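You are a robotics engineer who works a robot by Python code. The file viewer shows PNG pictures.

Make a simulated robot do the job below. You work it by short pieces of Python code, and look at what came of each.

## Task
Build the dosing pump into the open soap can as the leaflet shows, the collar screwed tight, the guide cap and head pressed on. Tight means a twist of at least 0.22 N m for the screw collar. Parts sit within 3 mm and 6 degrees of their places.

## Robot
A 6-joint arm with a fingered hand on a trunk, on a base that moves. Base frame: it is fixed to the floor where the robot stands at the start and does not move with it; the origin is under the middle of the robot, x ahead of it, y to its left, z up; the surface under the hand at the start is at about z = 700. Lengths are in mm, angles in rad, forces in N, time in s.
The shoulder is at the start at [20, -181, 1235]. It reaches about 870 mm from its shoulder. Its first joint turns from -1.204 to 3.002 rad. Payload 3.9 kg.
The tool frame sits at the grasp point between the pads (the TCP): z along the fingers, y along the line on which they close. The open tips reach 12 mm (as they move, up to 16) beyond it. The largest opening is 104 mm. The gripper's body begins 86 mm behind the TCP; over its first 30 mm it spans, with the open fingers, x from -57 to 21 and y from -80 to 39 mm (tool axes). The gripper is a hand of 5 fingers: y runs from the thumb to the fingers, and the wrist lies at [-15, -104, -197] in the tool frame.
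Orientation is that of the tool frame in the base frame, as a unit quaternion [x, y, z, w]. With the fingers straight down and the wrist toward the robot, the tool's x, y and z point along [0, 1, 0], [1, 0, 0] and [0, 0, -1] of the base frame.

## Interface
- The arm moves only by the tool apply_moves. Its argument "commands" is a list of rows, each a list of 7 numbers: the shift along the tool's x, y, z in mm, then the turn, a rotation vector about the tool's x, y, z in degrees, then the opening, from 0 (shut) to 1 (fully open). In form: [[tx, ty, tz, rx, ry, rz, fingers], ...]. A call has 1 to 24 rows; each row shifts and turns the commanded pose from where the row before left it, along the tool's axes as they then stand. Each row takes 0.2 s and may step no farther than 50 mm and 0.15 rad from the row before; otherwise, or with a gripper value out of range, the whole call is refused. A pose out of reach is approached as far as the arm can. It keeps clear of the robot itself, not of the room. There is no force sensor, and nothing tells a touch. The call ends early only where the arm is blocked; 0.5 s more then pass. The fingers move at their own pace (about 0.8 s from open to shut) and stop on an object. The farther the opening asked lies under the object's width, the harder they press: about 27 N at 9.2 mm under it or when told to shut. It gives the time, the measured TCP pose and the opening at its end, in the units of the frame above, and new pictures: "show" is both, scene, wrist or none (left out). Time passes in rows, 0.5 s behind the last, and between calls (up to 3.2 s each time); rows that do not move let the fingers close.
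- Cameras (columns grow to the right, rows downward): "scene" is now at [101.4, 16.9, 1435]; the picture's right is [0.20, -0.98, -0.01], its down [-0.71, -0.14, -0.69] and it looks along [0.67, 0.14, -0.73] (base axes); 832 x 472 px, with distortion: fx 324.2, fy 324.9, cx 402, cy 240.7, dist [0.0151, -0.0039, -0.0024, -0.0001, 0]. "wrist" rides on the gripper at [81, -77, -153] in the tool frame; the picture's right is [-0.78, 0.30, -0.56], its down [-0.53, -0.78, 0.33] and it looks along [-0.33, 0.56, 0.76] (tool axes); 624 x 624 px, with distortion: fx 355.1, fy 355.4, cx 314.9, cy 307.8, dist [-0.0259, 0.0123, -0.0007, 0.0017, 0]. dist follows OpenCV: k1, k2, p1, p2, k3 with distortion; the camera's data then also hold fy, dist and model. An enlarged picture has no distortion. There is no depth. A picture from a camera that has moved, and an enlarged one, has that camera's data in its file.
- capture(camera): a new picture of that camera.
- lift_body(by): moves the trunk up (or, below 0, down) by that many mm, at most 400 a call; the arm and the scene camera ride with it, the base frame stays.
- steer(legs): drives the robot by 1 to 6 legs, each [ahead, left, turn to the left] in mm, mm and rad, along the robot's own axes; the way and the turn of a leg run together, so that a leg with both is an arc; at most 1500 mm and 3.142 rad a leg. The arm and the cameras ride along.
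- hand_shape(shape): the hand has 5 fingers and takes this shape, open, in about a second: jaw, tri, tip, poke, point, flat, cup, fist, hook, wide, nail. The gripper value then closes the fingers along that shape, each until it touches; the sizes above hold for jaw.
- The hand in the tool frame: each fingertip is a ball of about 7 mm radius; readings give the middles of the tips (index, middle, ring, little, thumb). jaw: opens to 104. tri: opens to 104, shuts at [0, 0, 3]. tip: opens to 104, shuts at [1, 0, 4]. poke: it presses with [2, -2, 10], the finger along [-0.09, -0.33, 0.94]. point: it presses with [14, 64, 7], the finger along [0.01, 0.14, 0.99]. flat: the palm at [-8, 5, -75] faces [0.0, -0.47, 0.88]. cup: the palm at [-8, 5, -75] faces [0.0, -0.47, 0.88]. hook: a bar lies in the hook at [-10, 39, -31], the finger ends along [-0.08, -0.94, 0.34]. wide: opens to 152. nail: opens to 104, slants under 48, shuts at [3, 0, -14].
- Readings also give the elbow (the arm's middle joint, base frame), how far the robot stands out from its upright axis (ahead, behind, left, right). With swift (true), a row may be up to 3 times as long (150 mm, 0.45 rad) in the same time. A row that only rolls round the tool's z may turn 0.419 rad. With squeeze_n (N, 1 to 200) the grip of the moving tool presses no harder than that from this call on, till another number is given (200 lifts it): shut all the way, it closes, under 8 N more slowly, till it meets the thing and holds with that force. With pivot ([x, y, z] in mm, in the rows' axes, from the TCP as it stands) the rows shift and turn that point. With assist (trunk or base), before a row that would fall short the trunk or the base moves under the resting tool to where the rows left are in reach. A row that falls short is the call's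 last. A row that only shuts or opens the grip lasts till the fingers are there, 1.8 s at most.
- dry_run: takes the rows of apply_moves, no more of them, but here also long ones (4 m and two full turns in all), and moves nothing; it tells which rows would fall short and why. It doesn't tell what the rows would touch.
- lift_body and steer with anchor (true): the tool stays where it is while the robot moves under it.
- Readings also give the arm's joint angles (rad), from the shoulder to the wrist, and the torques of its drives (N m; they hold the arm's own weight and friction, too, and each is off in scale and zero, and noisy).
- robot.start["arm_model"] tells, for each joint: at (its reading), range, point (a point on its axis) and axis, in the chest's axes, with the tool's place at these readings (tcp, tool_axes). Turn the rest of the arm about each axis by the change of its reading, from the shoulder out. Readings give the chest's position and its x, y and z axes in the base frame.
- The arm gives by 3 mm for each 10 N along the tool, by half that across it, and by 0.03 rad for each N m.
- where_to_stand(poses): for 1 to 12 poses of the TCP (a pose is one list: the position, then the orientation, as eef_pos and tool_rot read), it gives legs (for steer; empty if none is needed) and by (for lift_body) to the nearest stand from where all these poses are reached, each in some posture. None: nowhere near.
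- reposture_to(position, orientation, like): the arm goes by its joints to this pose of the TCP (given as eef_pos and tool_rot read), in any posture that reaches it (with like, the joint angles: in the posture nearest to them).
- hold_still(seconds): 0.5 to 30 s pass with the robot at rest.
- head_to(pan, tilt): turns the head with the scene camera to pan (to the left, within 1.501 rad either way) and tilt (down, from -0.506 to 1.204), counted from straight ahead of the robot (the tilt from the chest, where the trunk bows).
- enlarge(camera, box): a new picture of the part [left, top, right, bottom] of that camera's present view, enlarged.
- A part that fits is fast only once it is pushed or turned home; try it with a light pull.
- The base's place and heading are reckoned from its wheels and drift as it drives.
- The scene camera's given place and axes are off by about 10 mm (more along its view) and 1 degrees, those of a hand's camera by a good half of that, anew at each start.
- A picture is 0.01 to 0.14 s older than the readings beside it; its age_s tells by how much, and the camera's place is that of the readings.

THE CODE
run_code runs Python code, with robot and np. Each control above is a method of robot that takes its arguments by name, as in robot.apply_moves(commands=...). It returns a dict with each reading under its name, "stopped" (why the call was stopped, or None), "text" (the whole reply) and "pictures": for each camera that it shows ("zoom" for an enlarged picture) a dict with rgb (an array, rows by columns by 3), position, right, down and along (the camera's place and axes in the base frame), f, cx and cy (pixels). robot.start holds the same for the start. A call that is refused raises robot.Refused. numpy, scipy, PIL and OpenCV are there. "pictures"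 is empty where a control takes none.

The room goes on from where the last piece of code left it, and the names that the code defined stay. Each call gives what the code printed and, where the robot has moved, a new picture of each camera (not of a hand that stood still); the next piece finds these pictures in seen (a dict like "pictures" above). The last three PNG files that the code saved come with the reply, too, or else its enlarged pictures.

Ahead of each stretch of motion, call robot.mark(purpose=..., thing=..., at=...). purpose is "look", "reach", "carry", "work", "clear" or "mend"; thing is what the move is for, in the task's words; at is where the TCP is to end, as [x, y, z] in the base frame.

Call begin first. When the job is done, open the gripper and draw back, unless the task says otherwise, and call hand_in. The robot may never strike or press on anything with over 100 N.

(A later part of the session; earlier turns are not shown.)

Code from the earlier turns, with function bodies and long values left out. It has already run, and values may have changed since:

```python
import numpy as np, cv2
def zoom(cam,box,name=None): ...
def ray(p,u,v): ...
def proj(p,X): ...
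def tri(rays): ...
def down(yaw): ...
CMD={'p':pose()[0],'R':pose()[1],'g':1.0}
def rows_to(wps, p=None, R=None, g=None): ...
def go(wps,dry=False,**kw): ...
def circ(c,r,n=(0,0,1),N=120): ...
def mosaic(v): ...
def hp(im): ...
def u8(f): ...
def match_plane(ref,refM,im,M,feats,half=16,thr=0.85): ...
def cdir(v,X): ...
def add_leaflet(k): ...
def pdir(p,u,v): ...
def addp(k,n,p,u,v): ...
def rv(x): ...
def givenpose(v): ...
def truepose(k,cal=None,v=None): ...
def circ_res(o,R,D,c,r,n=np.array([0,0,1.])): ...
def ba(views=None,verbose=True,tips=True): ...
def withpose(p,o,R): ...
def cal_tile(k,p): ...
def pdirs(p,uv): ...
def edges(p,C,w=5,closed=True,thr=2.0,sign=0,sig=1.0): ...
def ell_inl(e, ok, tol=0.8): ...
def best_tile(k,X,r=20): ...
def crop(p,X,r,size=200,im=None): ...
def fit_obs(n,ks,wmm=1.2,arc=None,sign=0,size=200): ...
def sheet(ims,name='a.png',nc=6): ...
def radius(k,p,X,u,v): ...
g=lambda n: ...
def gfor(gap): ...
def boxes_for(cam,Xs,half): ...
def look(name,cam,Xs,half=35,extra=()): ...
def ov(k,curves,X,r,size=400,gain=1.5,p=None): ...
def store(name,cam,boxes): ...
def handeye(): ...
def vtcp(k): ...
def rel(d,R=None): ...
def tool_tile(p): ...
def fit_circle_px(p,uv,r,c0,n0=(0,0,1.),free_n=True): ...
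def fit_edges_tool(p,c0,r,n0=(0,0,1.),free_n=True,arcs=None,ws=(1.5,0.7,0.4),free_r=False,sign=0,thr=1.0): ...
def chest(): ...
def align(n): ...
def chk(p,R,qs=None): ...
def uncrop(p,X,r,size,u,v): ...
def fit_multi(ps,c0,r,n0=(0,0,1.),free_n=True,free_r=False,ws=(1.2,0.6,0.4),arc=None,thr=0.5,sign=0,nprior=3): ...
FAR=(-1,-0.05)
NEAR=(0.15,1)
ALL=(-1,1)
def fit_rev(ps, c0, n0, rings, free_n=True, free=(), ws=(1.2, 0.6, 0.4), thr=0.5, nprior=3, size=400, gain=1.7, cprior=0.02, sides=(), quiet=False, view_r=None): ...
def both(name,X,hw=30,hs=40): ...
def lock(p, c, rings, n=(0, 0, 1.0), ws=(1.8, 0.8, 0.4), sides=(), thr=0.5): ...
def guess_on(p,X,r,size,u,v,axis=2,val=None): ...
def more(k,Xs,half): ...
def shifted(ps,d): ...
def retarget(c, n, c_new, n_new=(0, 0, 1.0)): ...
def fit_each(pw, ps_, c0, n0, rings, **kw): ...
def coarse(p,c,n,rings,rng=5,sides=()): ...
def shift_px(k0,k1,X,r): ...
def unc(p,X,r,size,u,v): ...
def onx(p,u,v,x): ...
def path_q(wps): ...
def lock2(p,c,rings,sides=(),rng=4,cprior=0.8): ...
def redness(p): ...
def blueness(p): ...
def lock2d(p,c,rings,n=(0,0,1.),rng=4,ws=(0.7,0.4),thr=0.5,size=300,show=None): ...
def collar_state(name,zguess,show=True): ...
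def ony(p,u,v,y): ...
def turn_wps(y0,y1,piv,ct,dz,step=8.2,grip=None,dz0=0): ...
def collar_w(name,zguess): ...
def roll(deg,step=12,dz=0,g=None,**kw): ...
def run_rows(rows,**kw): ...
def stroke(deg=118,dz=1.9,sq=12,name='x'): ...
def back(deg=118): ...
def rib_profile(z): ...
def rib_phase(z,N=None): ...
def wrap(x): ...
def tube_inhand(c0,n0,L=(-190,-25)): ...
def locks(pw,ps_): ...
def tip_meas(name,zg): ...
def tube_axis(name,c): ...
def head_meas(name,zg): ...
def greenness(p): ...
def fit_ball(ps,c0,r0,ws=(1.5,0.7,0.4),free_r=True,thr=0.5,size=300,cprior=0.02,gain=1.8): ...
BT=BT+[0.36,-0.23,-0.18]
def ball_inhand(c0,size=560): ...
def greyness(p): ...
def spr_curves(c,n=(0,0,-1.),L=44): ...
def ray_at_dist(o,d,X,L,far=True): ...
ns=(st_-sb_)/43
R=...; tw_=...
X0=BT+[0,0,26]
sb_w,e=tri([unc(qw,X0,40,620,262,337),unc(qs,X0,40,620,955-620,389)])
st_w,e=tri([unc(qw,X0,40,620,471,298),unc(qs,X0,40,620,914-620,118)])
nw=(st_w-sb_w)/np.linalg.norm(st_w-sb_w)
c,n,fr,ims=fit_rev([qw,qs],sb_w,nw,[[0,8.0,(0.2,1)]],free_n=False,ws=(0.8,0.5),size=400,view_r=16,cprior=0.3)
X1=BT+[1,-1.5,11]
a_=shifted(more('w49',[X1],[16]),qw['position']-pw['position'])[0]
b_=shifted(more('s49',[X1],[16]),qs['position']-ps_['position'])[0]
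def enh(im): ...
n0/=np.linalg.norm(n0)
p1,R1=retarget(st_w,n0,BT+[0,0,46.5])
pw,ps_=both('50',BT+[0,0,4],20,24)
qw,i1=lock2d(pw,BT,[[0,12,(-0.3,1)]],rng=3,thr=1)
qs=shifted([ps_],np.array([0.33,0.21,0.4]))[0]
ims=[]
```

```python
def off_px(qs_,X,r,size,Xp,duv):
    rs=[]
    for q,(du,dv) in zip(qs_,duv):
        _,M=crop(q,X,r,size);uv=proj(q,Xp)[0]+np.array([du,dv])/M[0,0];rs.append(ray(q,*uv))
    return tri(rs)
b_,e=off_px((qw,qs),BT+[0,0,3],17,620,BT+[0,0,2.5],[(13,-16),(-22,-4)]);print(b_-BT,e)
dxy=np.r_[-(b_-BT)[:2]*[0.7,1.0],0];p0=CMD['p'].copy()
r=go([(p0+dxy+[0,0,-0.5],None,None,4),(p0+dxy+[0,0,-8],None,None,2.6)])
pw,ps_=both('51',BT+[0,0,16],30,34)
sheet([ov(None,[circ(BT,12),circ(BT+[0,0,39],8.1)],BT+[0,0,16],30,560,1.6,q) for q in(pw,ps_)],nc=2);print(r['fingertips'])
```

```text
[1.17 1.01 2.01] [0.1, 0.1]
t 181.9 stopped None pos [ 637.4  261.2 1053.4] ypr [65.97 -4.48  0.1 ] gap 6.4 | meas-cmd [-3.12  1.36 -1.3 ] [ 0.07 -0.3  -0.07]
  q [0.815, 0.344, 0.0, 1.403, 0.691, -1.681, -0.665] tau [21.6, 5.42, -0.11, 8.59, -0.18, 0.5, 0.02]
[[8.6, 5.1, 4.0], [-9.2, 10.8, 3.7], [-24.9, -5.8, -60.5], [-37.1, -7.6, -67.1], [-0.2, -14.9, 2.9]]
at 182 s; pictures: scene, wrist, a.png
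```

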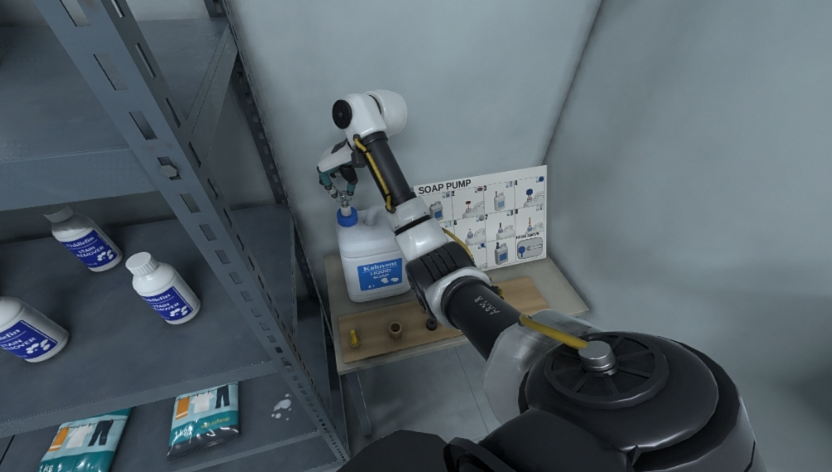

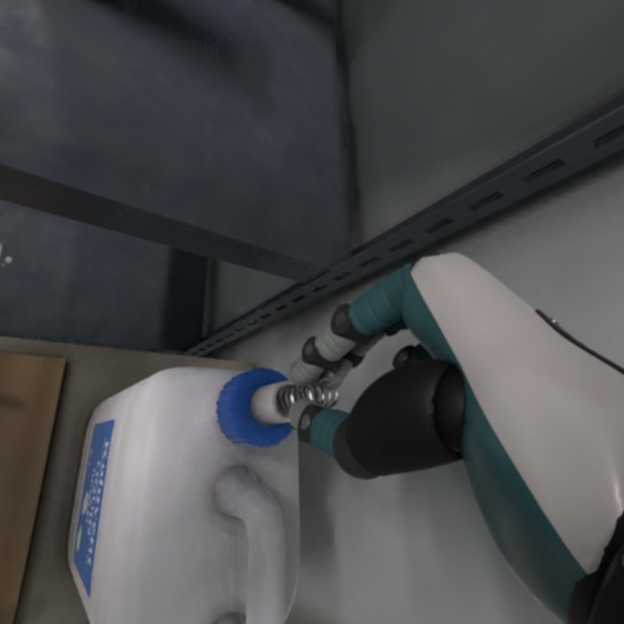

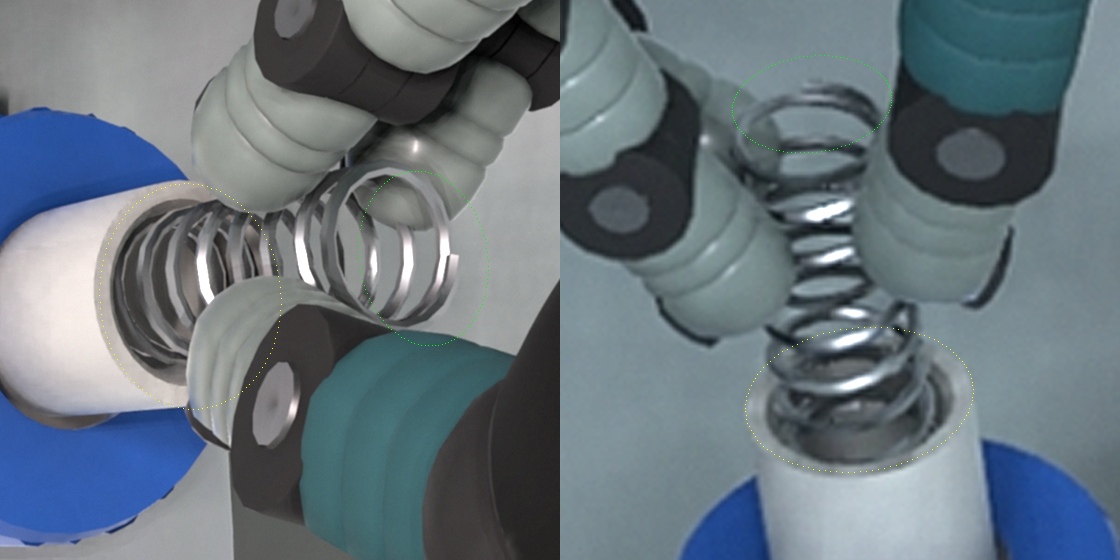

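```python
p0=CMD['p'].copy()
r=go([(p0+[1.3,-0.3,-7],None,None,7.2),(p0+[1.3,-0.3,-17.5],None,None,5.3),(None,None,None)])
robot.mark(purpose='clear',thing='spring',at=[float(p0[0]),float(p0[1]),1050.])
r=go([(None,None,0.25),(None,None,0.25)]);print(r['fingertips'])
pw,ps_=both('52',BT+[0,0,6],30,34)
sheet([ov(None,[circ(BT,12)],BT+[0,0,6],30,500,1.6,q) for q in(pw,ps_)],nc=2)
PS=g('piston').copy()
pp=[best_tile(k,PS-[0,0,20],12) for k in('w3','w4','s33','s0')]
PIS=[[0,4.2,FAR],[-47,8.3,ALL],[-52,13.5,NEAR]]
sheet([ov(None,[circ(PS+[0,0,dz],r_) for dz,r_,_ in PIS],PS-[0,0,28],42,420,1.8,p) for p in pp],'b.png',nc=4)
```

```text
t 182.9 stopped None pos [ 639.5  261.7 1037.8] ypr [65.97 -4.48  0.1 ] gap 7.8 | meas-cmd [-2.32  2.16  0.6 ] [ 0.07 -0.3  -0.07]
  q [0.794, 0.34, 0.0, 1.381, 0.688, -1.644, -0.688] tau [21.66, 5.16, 0.29, 8.54, -0.3, 0.51, -0.03]
t 184.5 stopped None pos [ 639.6  261.6 1037.9] ypr [65.97 -4.48  0.1 ] gap 24.6 | meas-cmd [-2.22  2.06  0.7 ] [ 0.07 -0.3  -0.07]
  q [0.794, 0.34, 0.0, 1.381, 0.688, -1.644, -0.688] tau [21.5, 5.66, 0.13, 8.55, -0.23, 0.47, -0.02]
[[8.8, 19.5, 3.5], [-8.0, 19.6, 4.1], [-24.2, -6.0, -56.5], [-36.9, -7.2, -63.0], [0.5, -20.6, 3.6]]
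at 184 s; pictures: scene, wrist, a.png, b.png
```

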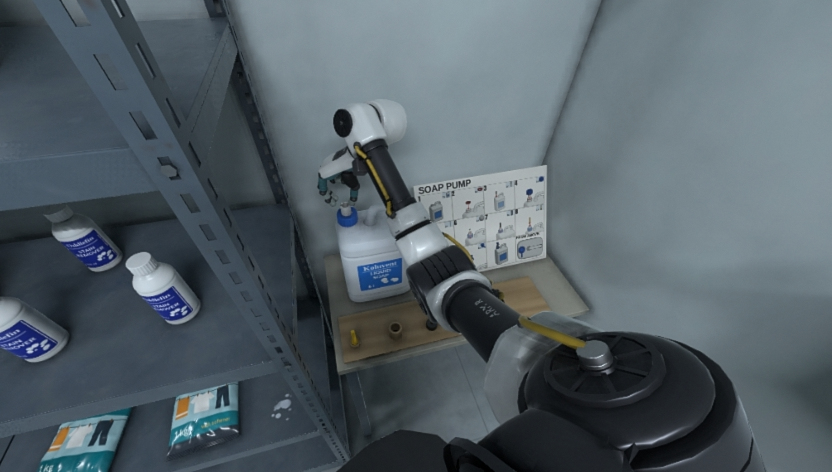

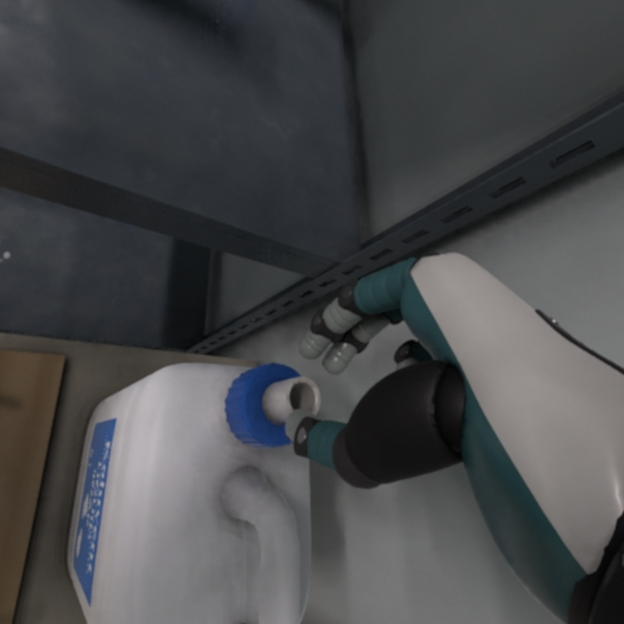

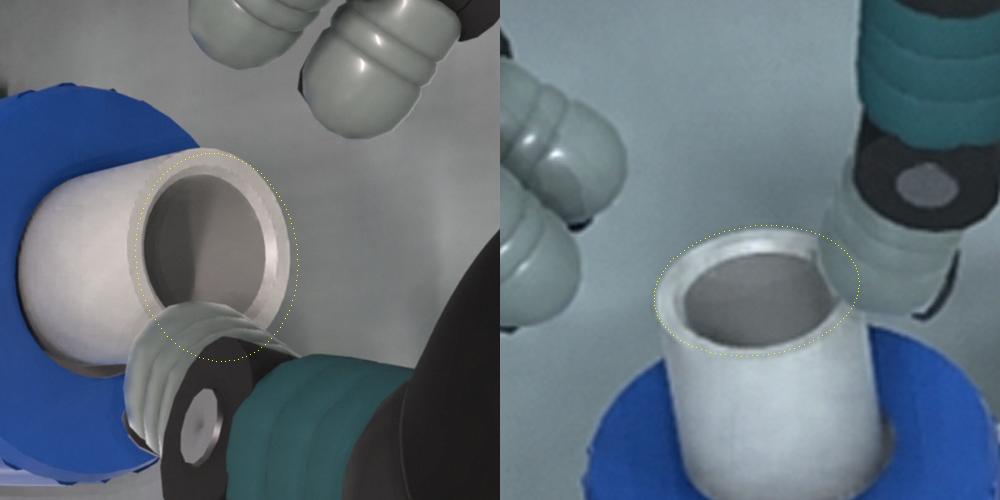

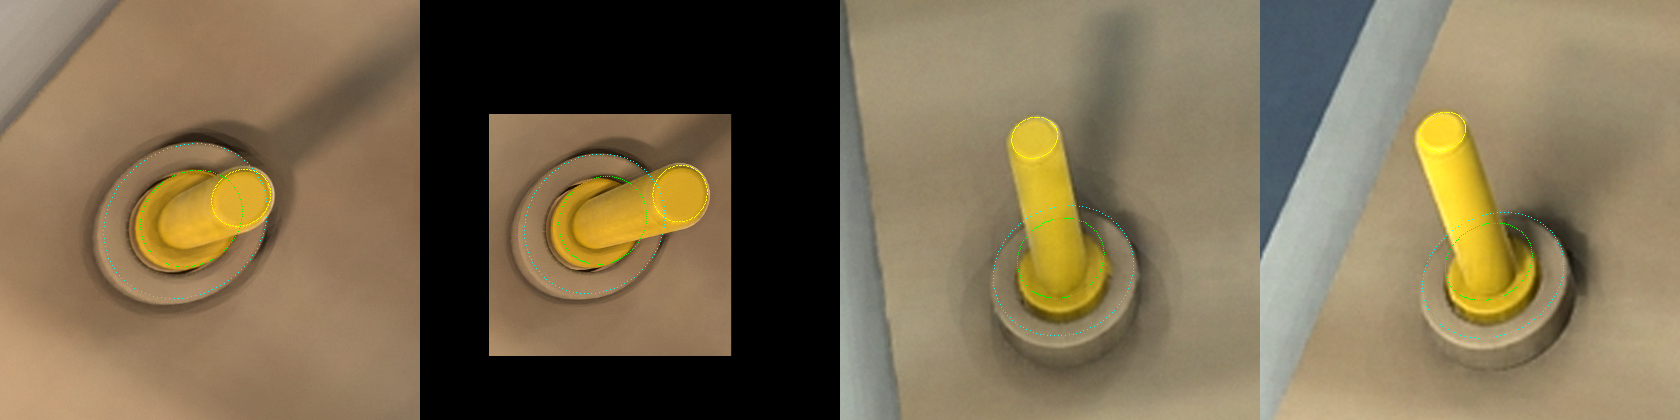

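```python
c,n,fr,ims=fit_rev(pp,PS,[0,0,1],[[0,4.3,FAR],[-52,8.6,(0.0,1)]],sides=[[-40,-5,4.8]],free_n=False,free=[('r',0,1),('r',1,0),('r',1,1),('s',0,2)],ws=(1.2,0.6,0.4),size=300,view_r=40);PS=c.copy()
PIS=[[0,fr[0],FAR],[fr[1],fr[2],(0.0,1)]];PSIDE=[[-40,-18,fr[3]]];sheet(ims,'b.png',nc=4)
Rq=down(55)
wp=[((622,264,1050),down(64),None,25),((540,275,1020),down(60),None,45),((470,288,900),down(56),None,45),(PS+[0,0,24]-[-1.5,2,-0.5],Rq,0.25,36)]
Q=path_q(wp);print(len(Q),Q[:,4].max(),Q[:,9].max(),Q[:,10].min())
txt=robot.dry_run(commands=rows_to(wp)[0])['text'];print(txt[:150])
if 'every row' in txt:
    robot.mark(purpose='reach',thing='yellow piston',at=[float(PS[0]),float(PS[1]),768.])
    r=go(wp);print(r['fingertips'])
    v=look('w53','wrist',[PS-[0,0,25]],[36]);pw=cal_tile('w53',v['tiles'][0])
    c,n,fr,ims=fit_rev([pw],coarse(pw,PS,[0,0,1],PIS),[0,0,1],PIS,free_n=False,sides=PSIDE,ws=(1,0.6,0.3),size=560,cprior=1.0,view_r=34)
    p,R=vtcp('w53');print('in tool',R.T@(c-p));sheet(ims,nc=1)
```

```text
fit [453.32 291.02 770.75] n [0.0, 0.0, 1.0] free [  5.06 -50.78   8.47   4.99] rms 0.52 inl 593 / 641
10 0.3588993186000449 3.2510741662813357e-11 0.12867928670801207
every row is in reach
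fingertips at the last pose, as now bent (base frame): [[458.0, 312.0, 791.0], [472.0, 302.0, 791.0], [471.0, 271.0, 851.0], [48
t 187.6 stopped None pos [453.5 289.2 797.4] ypr [55.2  -0.18 -0.18] gap 24.6 | meas-cmd [-1.32  0.18  2.15] [ 0.04 -0.25  0.2 ]
  q [0.056, 0.108, 0.0, 1.733, 0.431, -1.213, -0.543] tau [11.9, 2.81, 0.18, 9.31, -0.31, 0.57, -0.09]
[[8.8, 19.5, 3.5], [-8.0, 19.6, 4.1], [-25.0, -7.5, -56.2], [-35.3, -7.5, -61.9], [0.5, -20.6, 3.6]]
fit [453.87 291.15 771.15] n [0.0, 0.0, 1.0] free [] rms 0.45 inl 140 / 158
in tool [ 0.69  1.22 26.1 ]
at 188 s; pictures: scene, wrist, b.png, a.png
```

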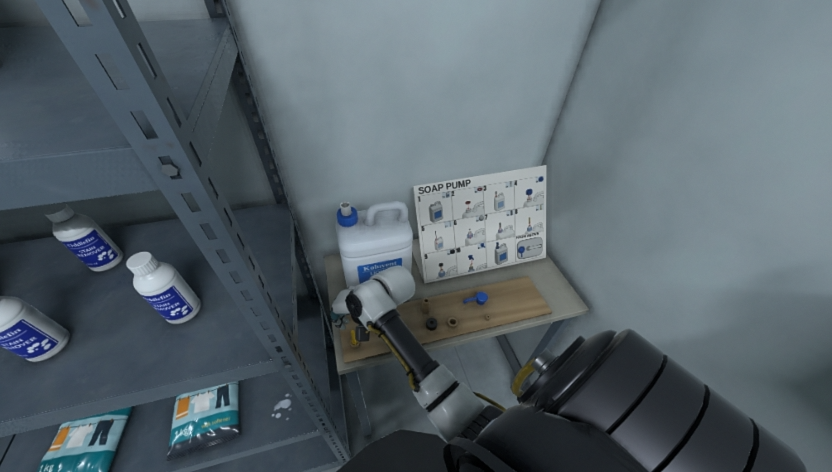

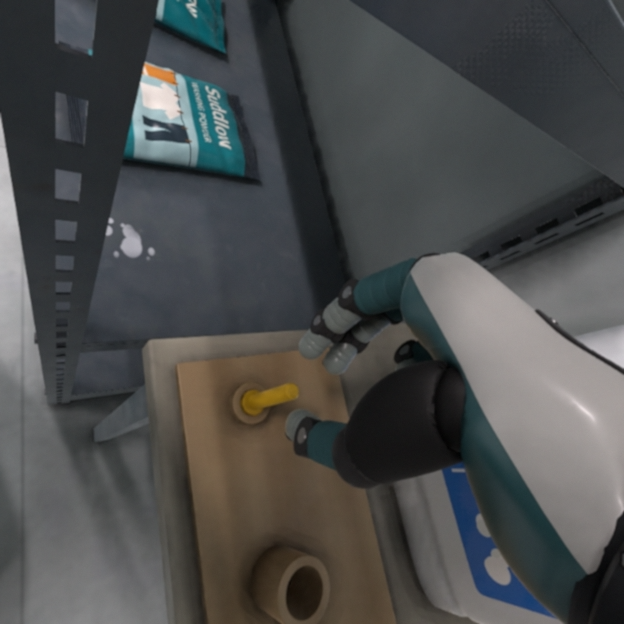

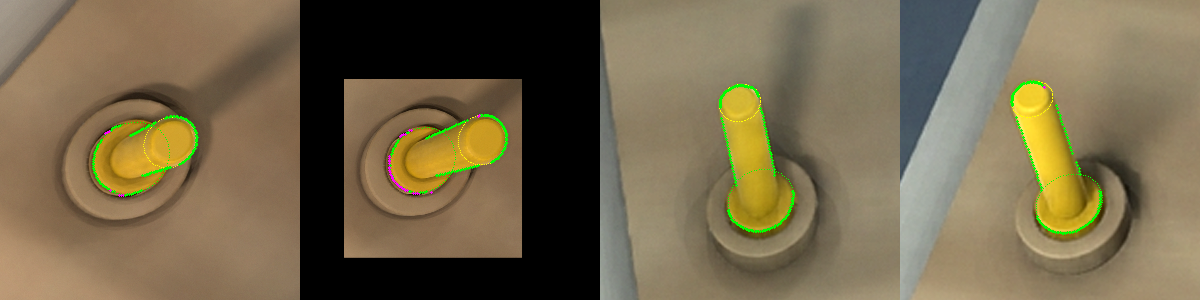

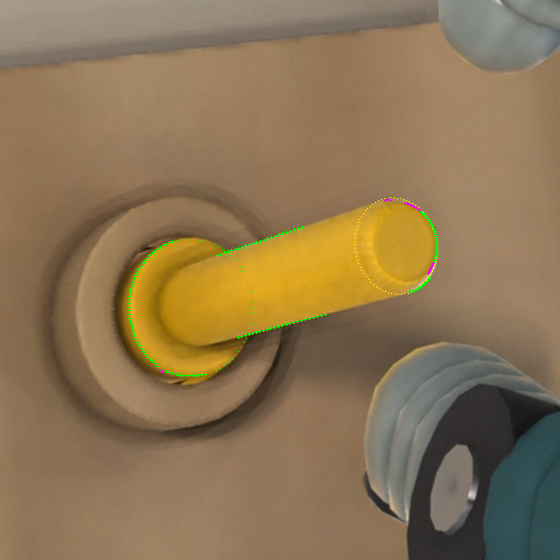

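```python
d=R.T@(c+[0,0,-8]-p)-[0,0.6,3.5];print(d)
r=go([(rel([d[0],d[1],d[2]-10]),None,None,21),(rel(d),None,0.21,10)])
def pist_inhand(c0,n0=(0,0,-1.),free_n=False,size=560):
    z=tool_tile(zoom('wrist',[235,330,355,450]))
    c,n,fr,ims=fit_rev([z],coarse(z,c0,n0,PIS,3),n0,PIS,free_n=free_n,sides=[[-44,-22,5.0]],ws=(1,0.6,0.3),size=size,cprior=1.0,view_r=34);return c,n,ims
c_,n_,ims=pist_inhand([0,0.6,-4.5]);sheet(ims,nc=1)
```

```text
[ 0.7   0.59 30.6 ]
t 188.5 stopped None pos [454.5 289.9 765.1] ypr [55.2  -0.15 -0.29] gap 20.4 | meas-cmd [-0.08 -0.01  0.45] [ 0.15 -0.29  0.2 ]
  q [0.061, 0.098, 0.0, 1.627, 0.44, -1.122, -0.59] tau [10.61, 2.11, -0.12, 10.05, -0.48, 0.46, -0.02]
fit [ 1.67 -0.89 -6.79] n [0.0, 0.0, -1.0] free [] rms 0.46 inl 136 / 148
at 189 s; pictures: scene, wrist, a.png
```

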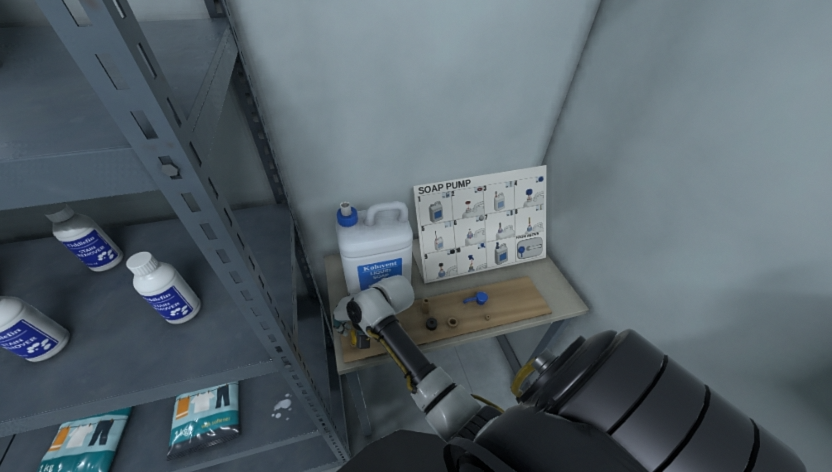

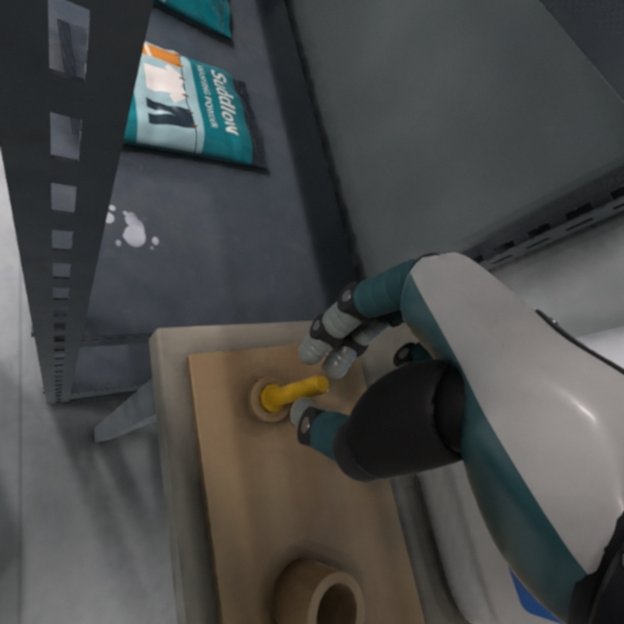

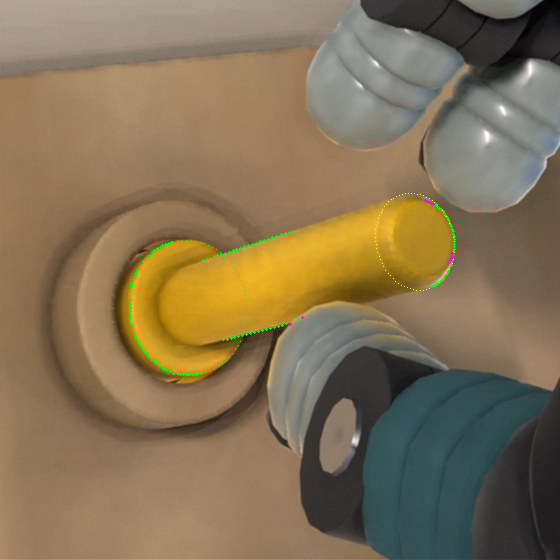

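```python
r=go([(rel([1.3,-1.0,-0.6]),None,None,4),(None,None,0.0),(None,None,0.0),(None,None,0.0)],squeeze_n=4);print(r['fingertips'])
c_,n_,i1=pist_inhand([0.2,0,-5.7],free_n=True)
tips=np.array(r['fingertips'])
if r['finger_gap']<12:
    robot.mark(purpose='carry',thing='yellow piston into the pump body',at=[644,257,1040])
    r=go([(rel([0,0,-15]),None,None,5),(rel([0,0,-45]),None,None,15)]);print(r['fingertips'])
    c_,n_,i2=pist_inhand(c_,n_,free_n=True);i1+=i2
sheet(i1,nc=2)
```

```text
t 190.7 stopped None pos [452.4 290.8 766. ] ypr [55.2  -0.15 -0.29] gap 0.7 | meas-cmd [-0.55  0.96  0.75] [ 0.15 -0.29  0.2 ]
  q [0.058, 0.098, 0.0, 1.635, 0.438, -1.126, -0.588] tau [10.83, 3.11, -0.14, 9.34, -0.46, 0.42, -0.02]
[[9.0, 4.7, 4.5], [-8.9, 6.5, 4.6], [-25.1, -6.7, -60.9], [-36.1, -7.2, -67.6], [-0.2, -11.2, 2.4]]
fit [-0.23 -0.83 -5.52] n [-0.002, -0.007, -1.0] free [] rms 0.36 inl 144 / 155
t 192.1 stopped None pos [450.2 291.  810.6] ypr [55.2  -0.26 -0.32] gap 0.7 | meas-cmd [-2.75  1.16  0.35] [ 0.12 -0.4   0.2 ]
  q [0.052, 0.105, 0.0, 1.78, 0.421, -1.251, -0.524] tau [11.36, 3.57, -0.11, 9.17, -0.39, 0.38, 0.04]
[[9.5, 4.5, 4.0], [-8.9, 6.5, 4.6], [-25.4, -5.7, -62.3], [-36.1, -7.2, -67.6], [-0.2, -11.2, 2.4]]
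fit [ 0.07  0.02 -5.32] n [0.007, -0.011, -1.0] free [] rms 0.4 inl 126 / 144
at 192 s; pictures: scene, wrist, a.png
```

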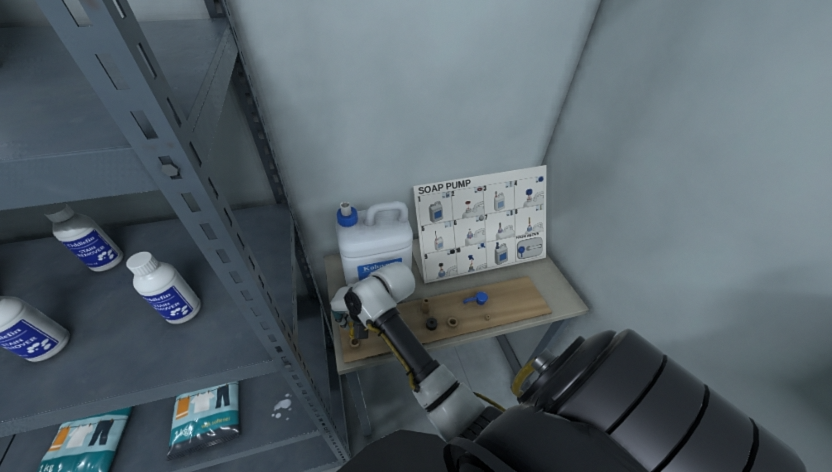

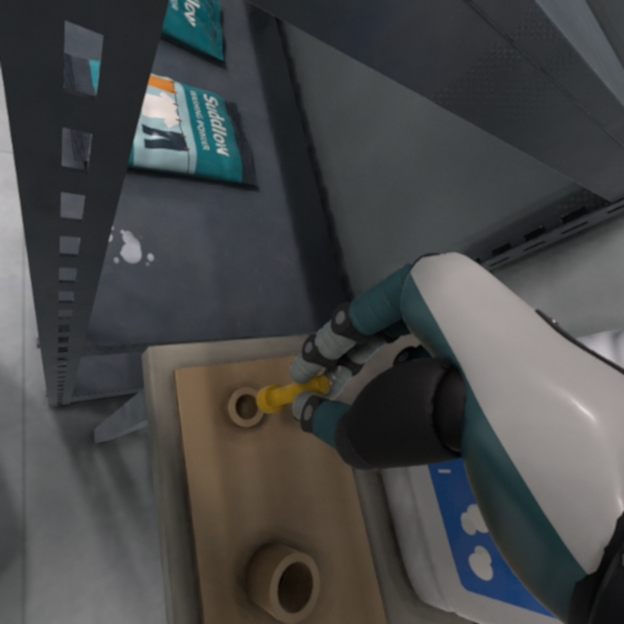

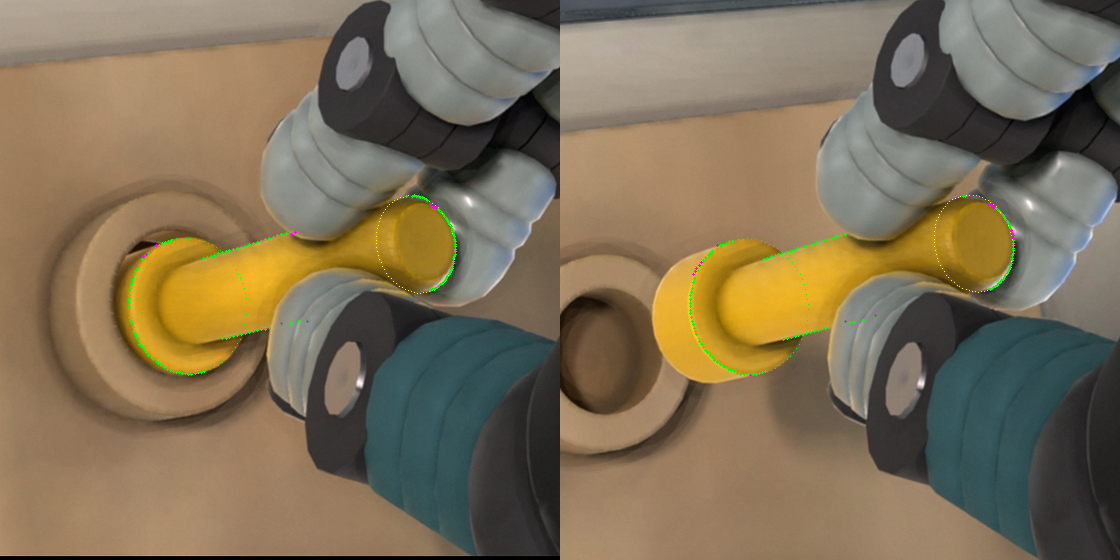

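```python
cp_,np_=c_.copy(),n_.copy();Rp=down(66)@align(-np_)
tgt=BT+[0,0,72]-Rp@cp_-np.array([-1.5,0.5,0.5])
wp=[((462,288,940),down(57),None,44),((520,278,1050),down(60),None,42),((590,265,1096),down(64),None,36),(tgt,Rp,None,26)]
Q=path_q(wp);print(len(Q),Q[:,4].max(),Q[:,9].max(),Q[:,10].min())
txt=robot.dry_run(commands=rows_to(wp)[0])['text'];print(txt[:50])
PIS=[[0,5.0,FAR],[-50.8,8.5,ALL],[-61.5,8.4,(0.2,1)]]
def pist_meas(name,zg,free=()):
    pw,ps_=both(name,BT+[0,0,zg/2-5],zg/2+12,zg/2+14)
    qw,i1=lock2d(pw,BT,[[0,12,(-0.2,1)]],rng=3,thr=1);qs,i2=lock2d(ps_,BT,[[0,12,ALL]],rng=1,thr=1)
    p,R=vtcp('w'+name);c0=p+R@cp_+(qw['position']-pw['position'])
    c,n,fr,ims=fit_rev([qw,qs],coarse(qw,c0,R@np_,PIS,2),R@np_,PIS,sides=[[-44,-24,5.0]],ws=(1.4,0.7,0.4),size=600,view_r=zg/2+10,free=free)
    print('top',c-BT,'bottom',c+PIS[2][0]*n-BT);sheet(ims,nc=2);return c,n,fr
if 'every row' in txt:
    r=go(wp);print(r['fingertips'])
    c,n,fr=pist_meas('54',72,free=[('r',2,0),('r',2,1)])
```

```text
12 0.38043719331124537 1.613439469009281e-11 0.1733179700572018
every row is in reach
fingertips at the last pose,
t 195.1 stopped None pos [ 643.8  256.  1088.2] ypr [65.87  0.24  0.52] gap 0.3 | meas-cmd [-1.96 -0.18  0.6 ] [ 0.05 -0.17 -0.13]
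  q [0.935, 0.365, 0.0, 1.295, 0.745, -1.759, -0.639] tau [22.19, 5.66, -0.01, 8.52, -0.17, 0.51, -0.01]
[[8.9, 2.6, 4.2], [-8.9, 6.5, 4.6], [-25.4, -5.7, -62.3], [-36.9, -7.3, -68.0], [1.2, -9.0, 1.7]]
lock [ 0.75 -0.13  0.34] inl 59 / 61
lock [0.32 0.17 0.39] inl 61 / 62
fit [ 647.17  260.11 1093.36] n [0.082, 0.098, 0.992] free [-61.94   8.32] rms 0.43 inl 412 / 462
top [ 2.91  3.34 71.94] bottom [-2.13 -2.72 10.95]
at 195 s; pictures: scene, wrist, a.png
```

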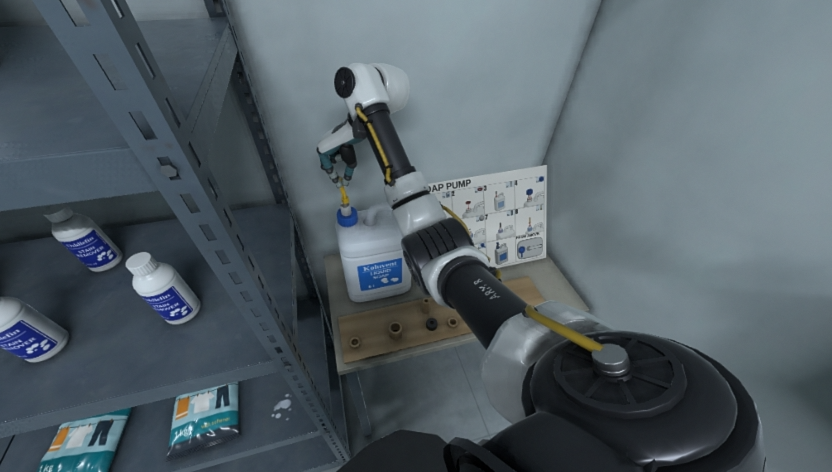

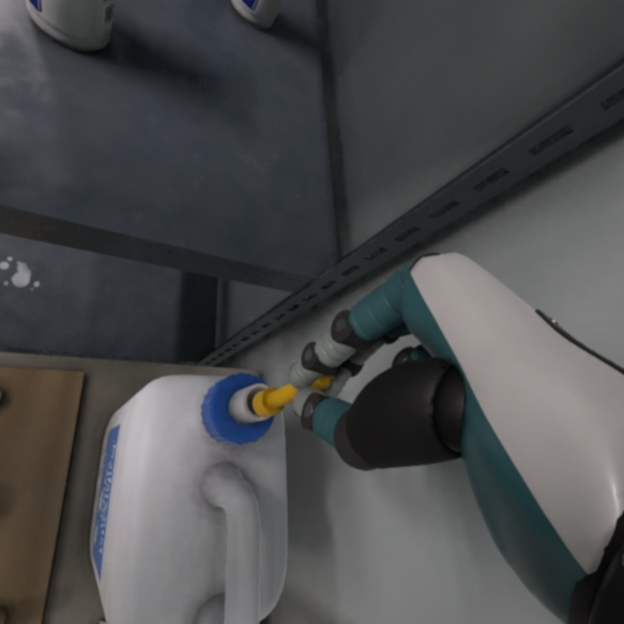

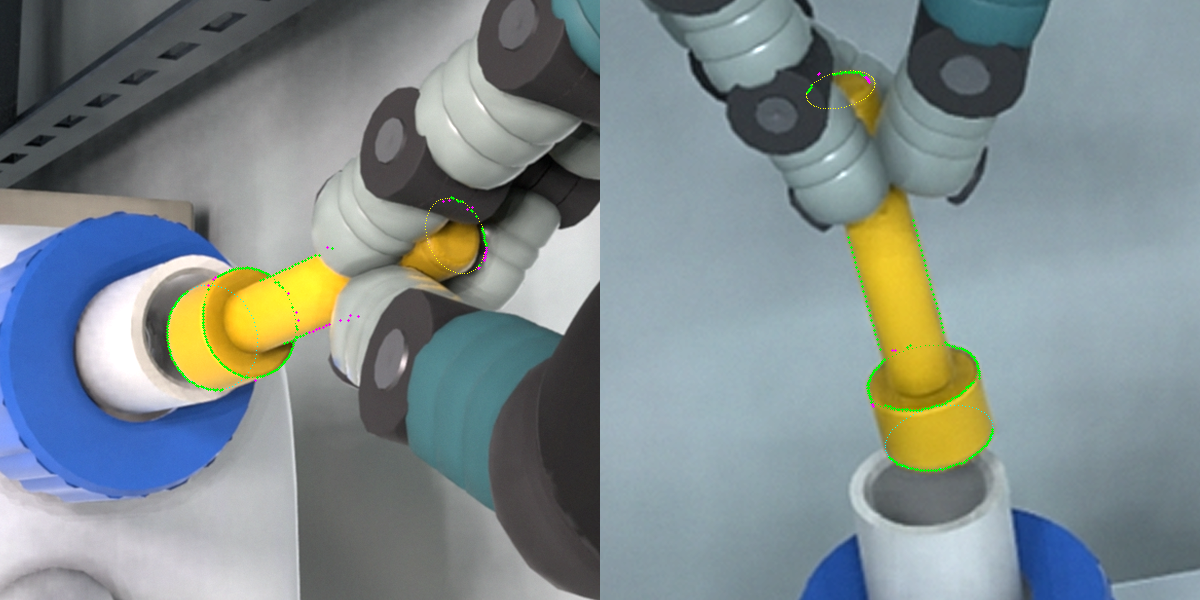

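```python
def yellowness(p):
    f=p['rgb'].astype(np.float32);x=np.clip((f[...,0]-f[...,2])/(f[...,0]+f[...,2]+10)*330,0,255)
    x=0.7*x+0.5*f[...,0]*(x>100)
    q={k:v for k,v in p.items() if not k.startswith('_sm')};q['rgb']=np.repeat(np.clip(x,0,255)[...,None],3,2).astype(np.uint8);return q
DISC=[[11,8.5,ALL],[0,8.35,(0.15,1)]]
def disc_meas(name,b0,n0,lockw=True):
    pw,ps_=both(name,b0+n0*12,30,34)
    qw,i1=lock2d(pw,BT,[[0,12,(0.0,1)]],rng=2.5,thr=1);qs=shifted([ps_],np.array([0.32,0.19,0.39]))[0]
    yw,ys=yellowness(qw),yellowness(qs)
    b1=coarse(yw,b0,n0,DISC,3);b2=coarse(ys,b0,n0,DISC,3)
    b1,e=tri([(qw['position'],(b1-qw['position'])/np.linalg.norm(b1-qw['position'])),(qs['position'],(b2-qs['position'])/np.linalg.norm(b2-qs['position']))])
    if np.linalg.norm(b1-b0)>5: b1=b0
    b,n,fr,ims=fit_rev([yw,ys],b1,n0,DISC,sides=[[17,33,5.0]],ws=(1.2,0.7,0.4),size=400,view_r=30,thr=3,gain=1,cprior=0.1)
    ims=[ov(None,[circ(BT,12),circ(b,8.35,n),circ(b+11*n,8.5,n),circ(b+30*n,5,n)],b+12*n,30,400,1.5,q) for q in(qw,qs)]
    print(name,'bottom',b-BT,'n',np.round(n,3));return b,n,ims
b,n,I=disc_meas('55',c-61.9*n,n)
p1,R1=retarget(b,n,BT+[0,0,4.0])
r=go([(p1,R1,None,6,2.6)]);print(r['fingertips'])
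b,n,i2=disc_meas('56',BT+[0,0,4.0],np.array([0,0,1.]));I+=i2
off=np.linalg.norm((b-BT)[:2]);tilt=np.degrees(np.arccos(n[2]));print(off,tilt)
if off<2.5 and tilt<4 and 1.5<(b-BT)[2]<7:
    p1,R1=retarget(b,n,BT+[0,0,2.5])
    r=go([(p1,R1,None,6,3),(None,None,None),(p1+[0,0,-9],R1,None,3)]);print(r['fingertips'])
    pw,ps_=both('57',BT+[0,0,12],30,34)
    I+=[ov(None,[circ(BT,12),circ(BT+[0,0,4.5],8.5),circ(BT+[0,0,30],5)],BT+[0,0,12],30,400,1.5,q) for q in(pw,ps_)]
sheet(I,nc=2)
```

```text
lock [ 0.73 -0.15  0.32] inl 53 / 57
fit [ 642.43  254.16 1032.01] n [0.029, 0.078, 0.997] free [] rms 0.6 inl 300 / 375
55 bottom [-1.83 -2.61 10.59] n [0.03 0.08 1.  ]
t 196.6 stopped None pos [ 644.9  254.6 1080.8] ypr [65.87  0.46 -4.36] gap 0.3 | meas-cmd [-1.08  0.2  -0.19] [ 0.12 -0.31 -0.18]
  q [0.869, 0.415, 0.0, 1.356, 0.853, -1.684, -0.621] tau [21.85, 6.45, 0.26, 8.44, -0.06, 0.45, 0.02]
[[8.9, 2.6, 4.2], [-8.9, 6.5, 4.6], [-25.4, -5.7, -62.3], [-36.9, -7.3, -68.0], [1.2, -9.0, 1.7]]
lock [ 0.01 -0.52 -0.1 ] inl 54 / 57
fit [ 644.14  256.42 1024.24] n [-0.005, 0.0, 1.0] free [] rms 0.63 inl 296 / 341
56 bottom [-0.12 -0.35  2.82] n [-0.01  0.    1.  ]
0.37449517751798267 0.3057142852021294
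t 197.8 stopped None pos [ 644.9  254.9 1073.5] ypr [65.89  1.09 -3.99] gap 0.3 | meas-cmd [-1.51  0.17  1.83] [ 0.01  0.11 -0.15]
  q [0.866, 0.41, 0.0, 1.33, 0.853, -1.67, -0.635] tau [21.9, 6.21, 0.02, 8.14, -0.05, 0.58, -0.04]
[[8.9, 2.6, 4.2], [-8.9, 6.5, 4.6], [-25.4, -5.7, -62.3], [-36.9, -7.3, -68.0], [1.2, -9.0, 1.7]]
at 198 s; pictures: scene, wrist, a.png
```

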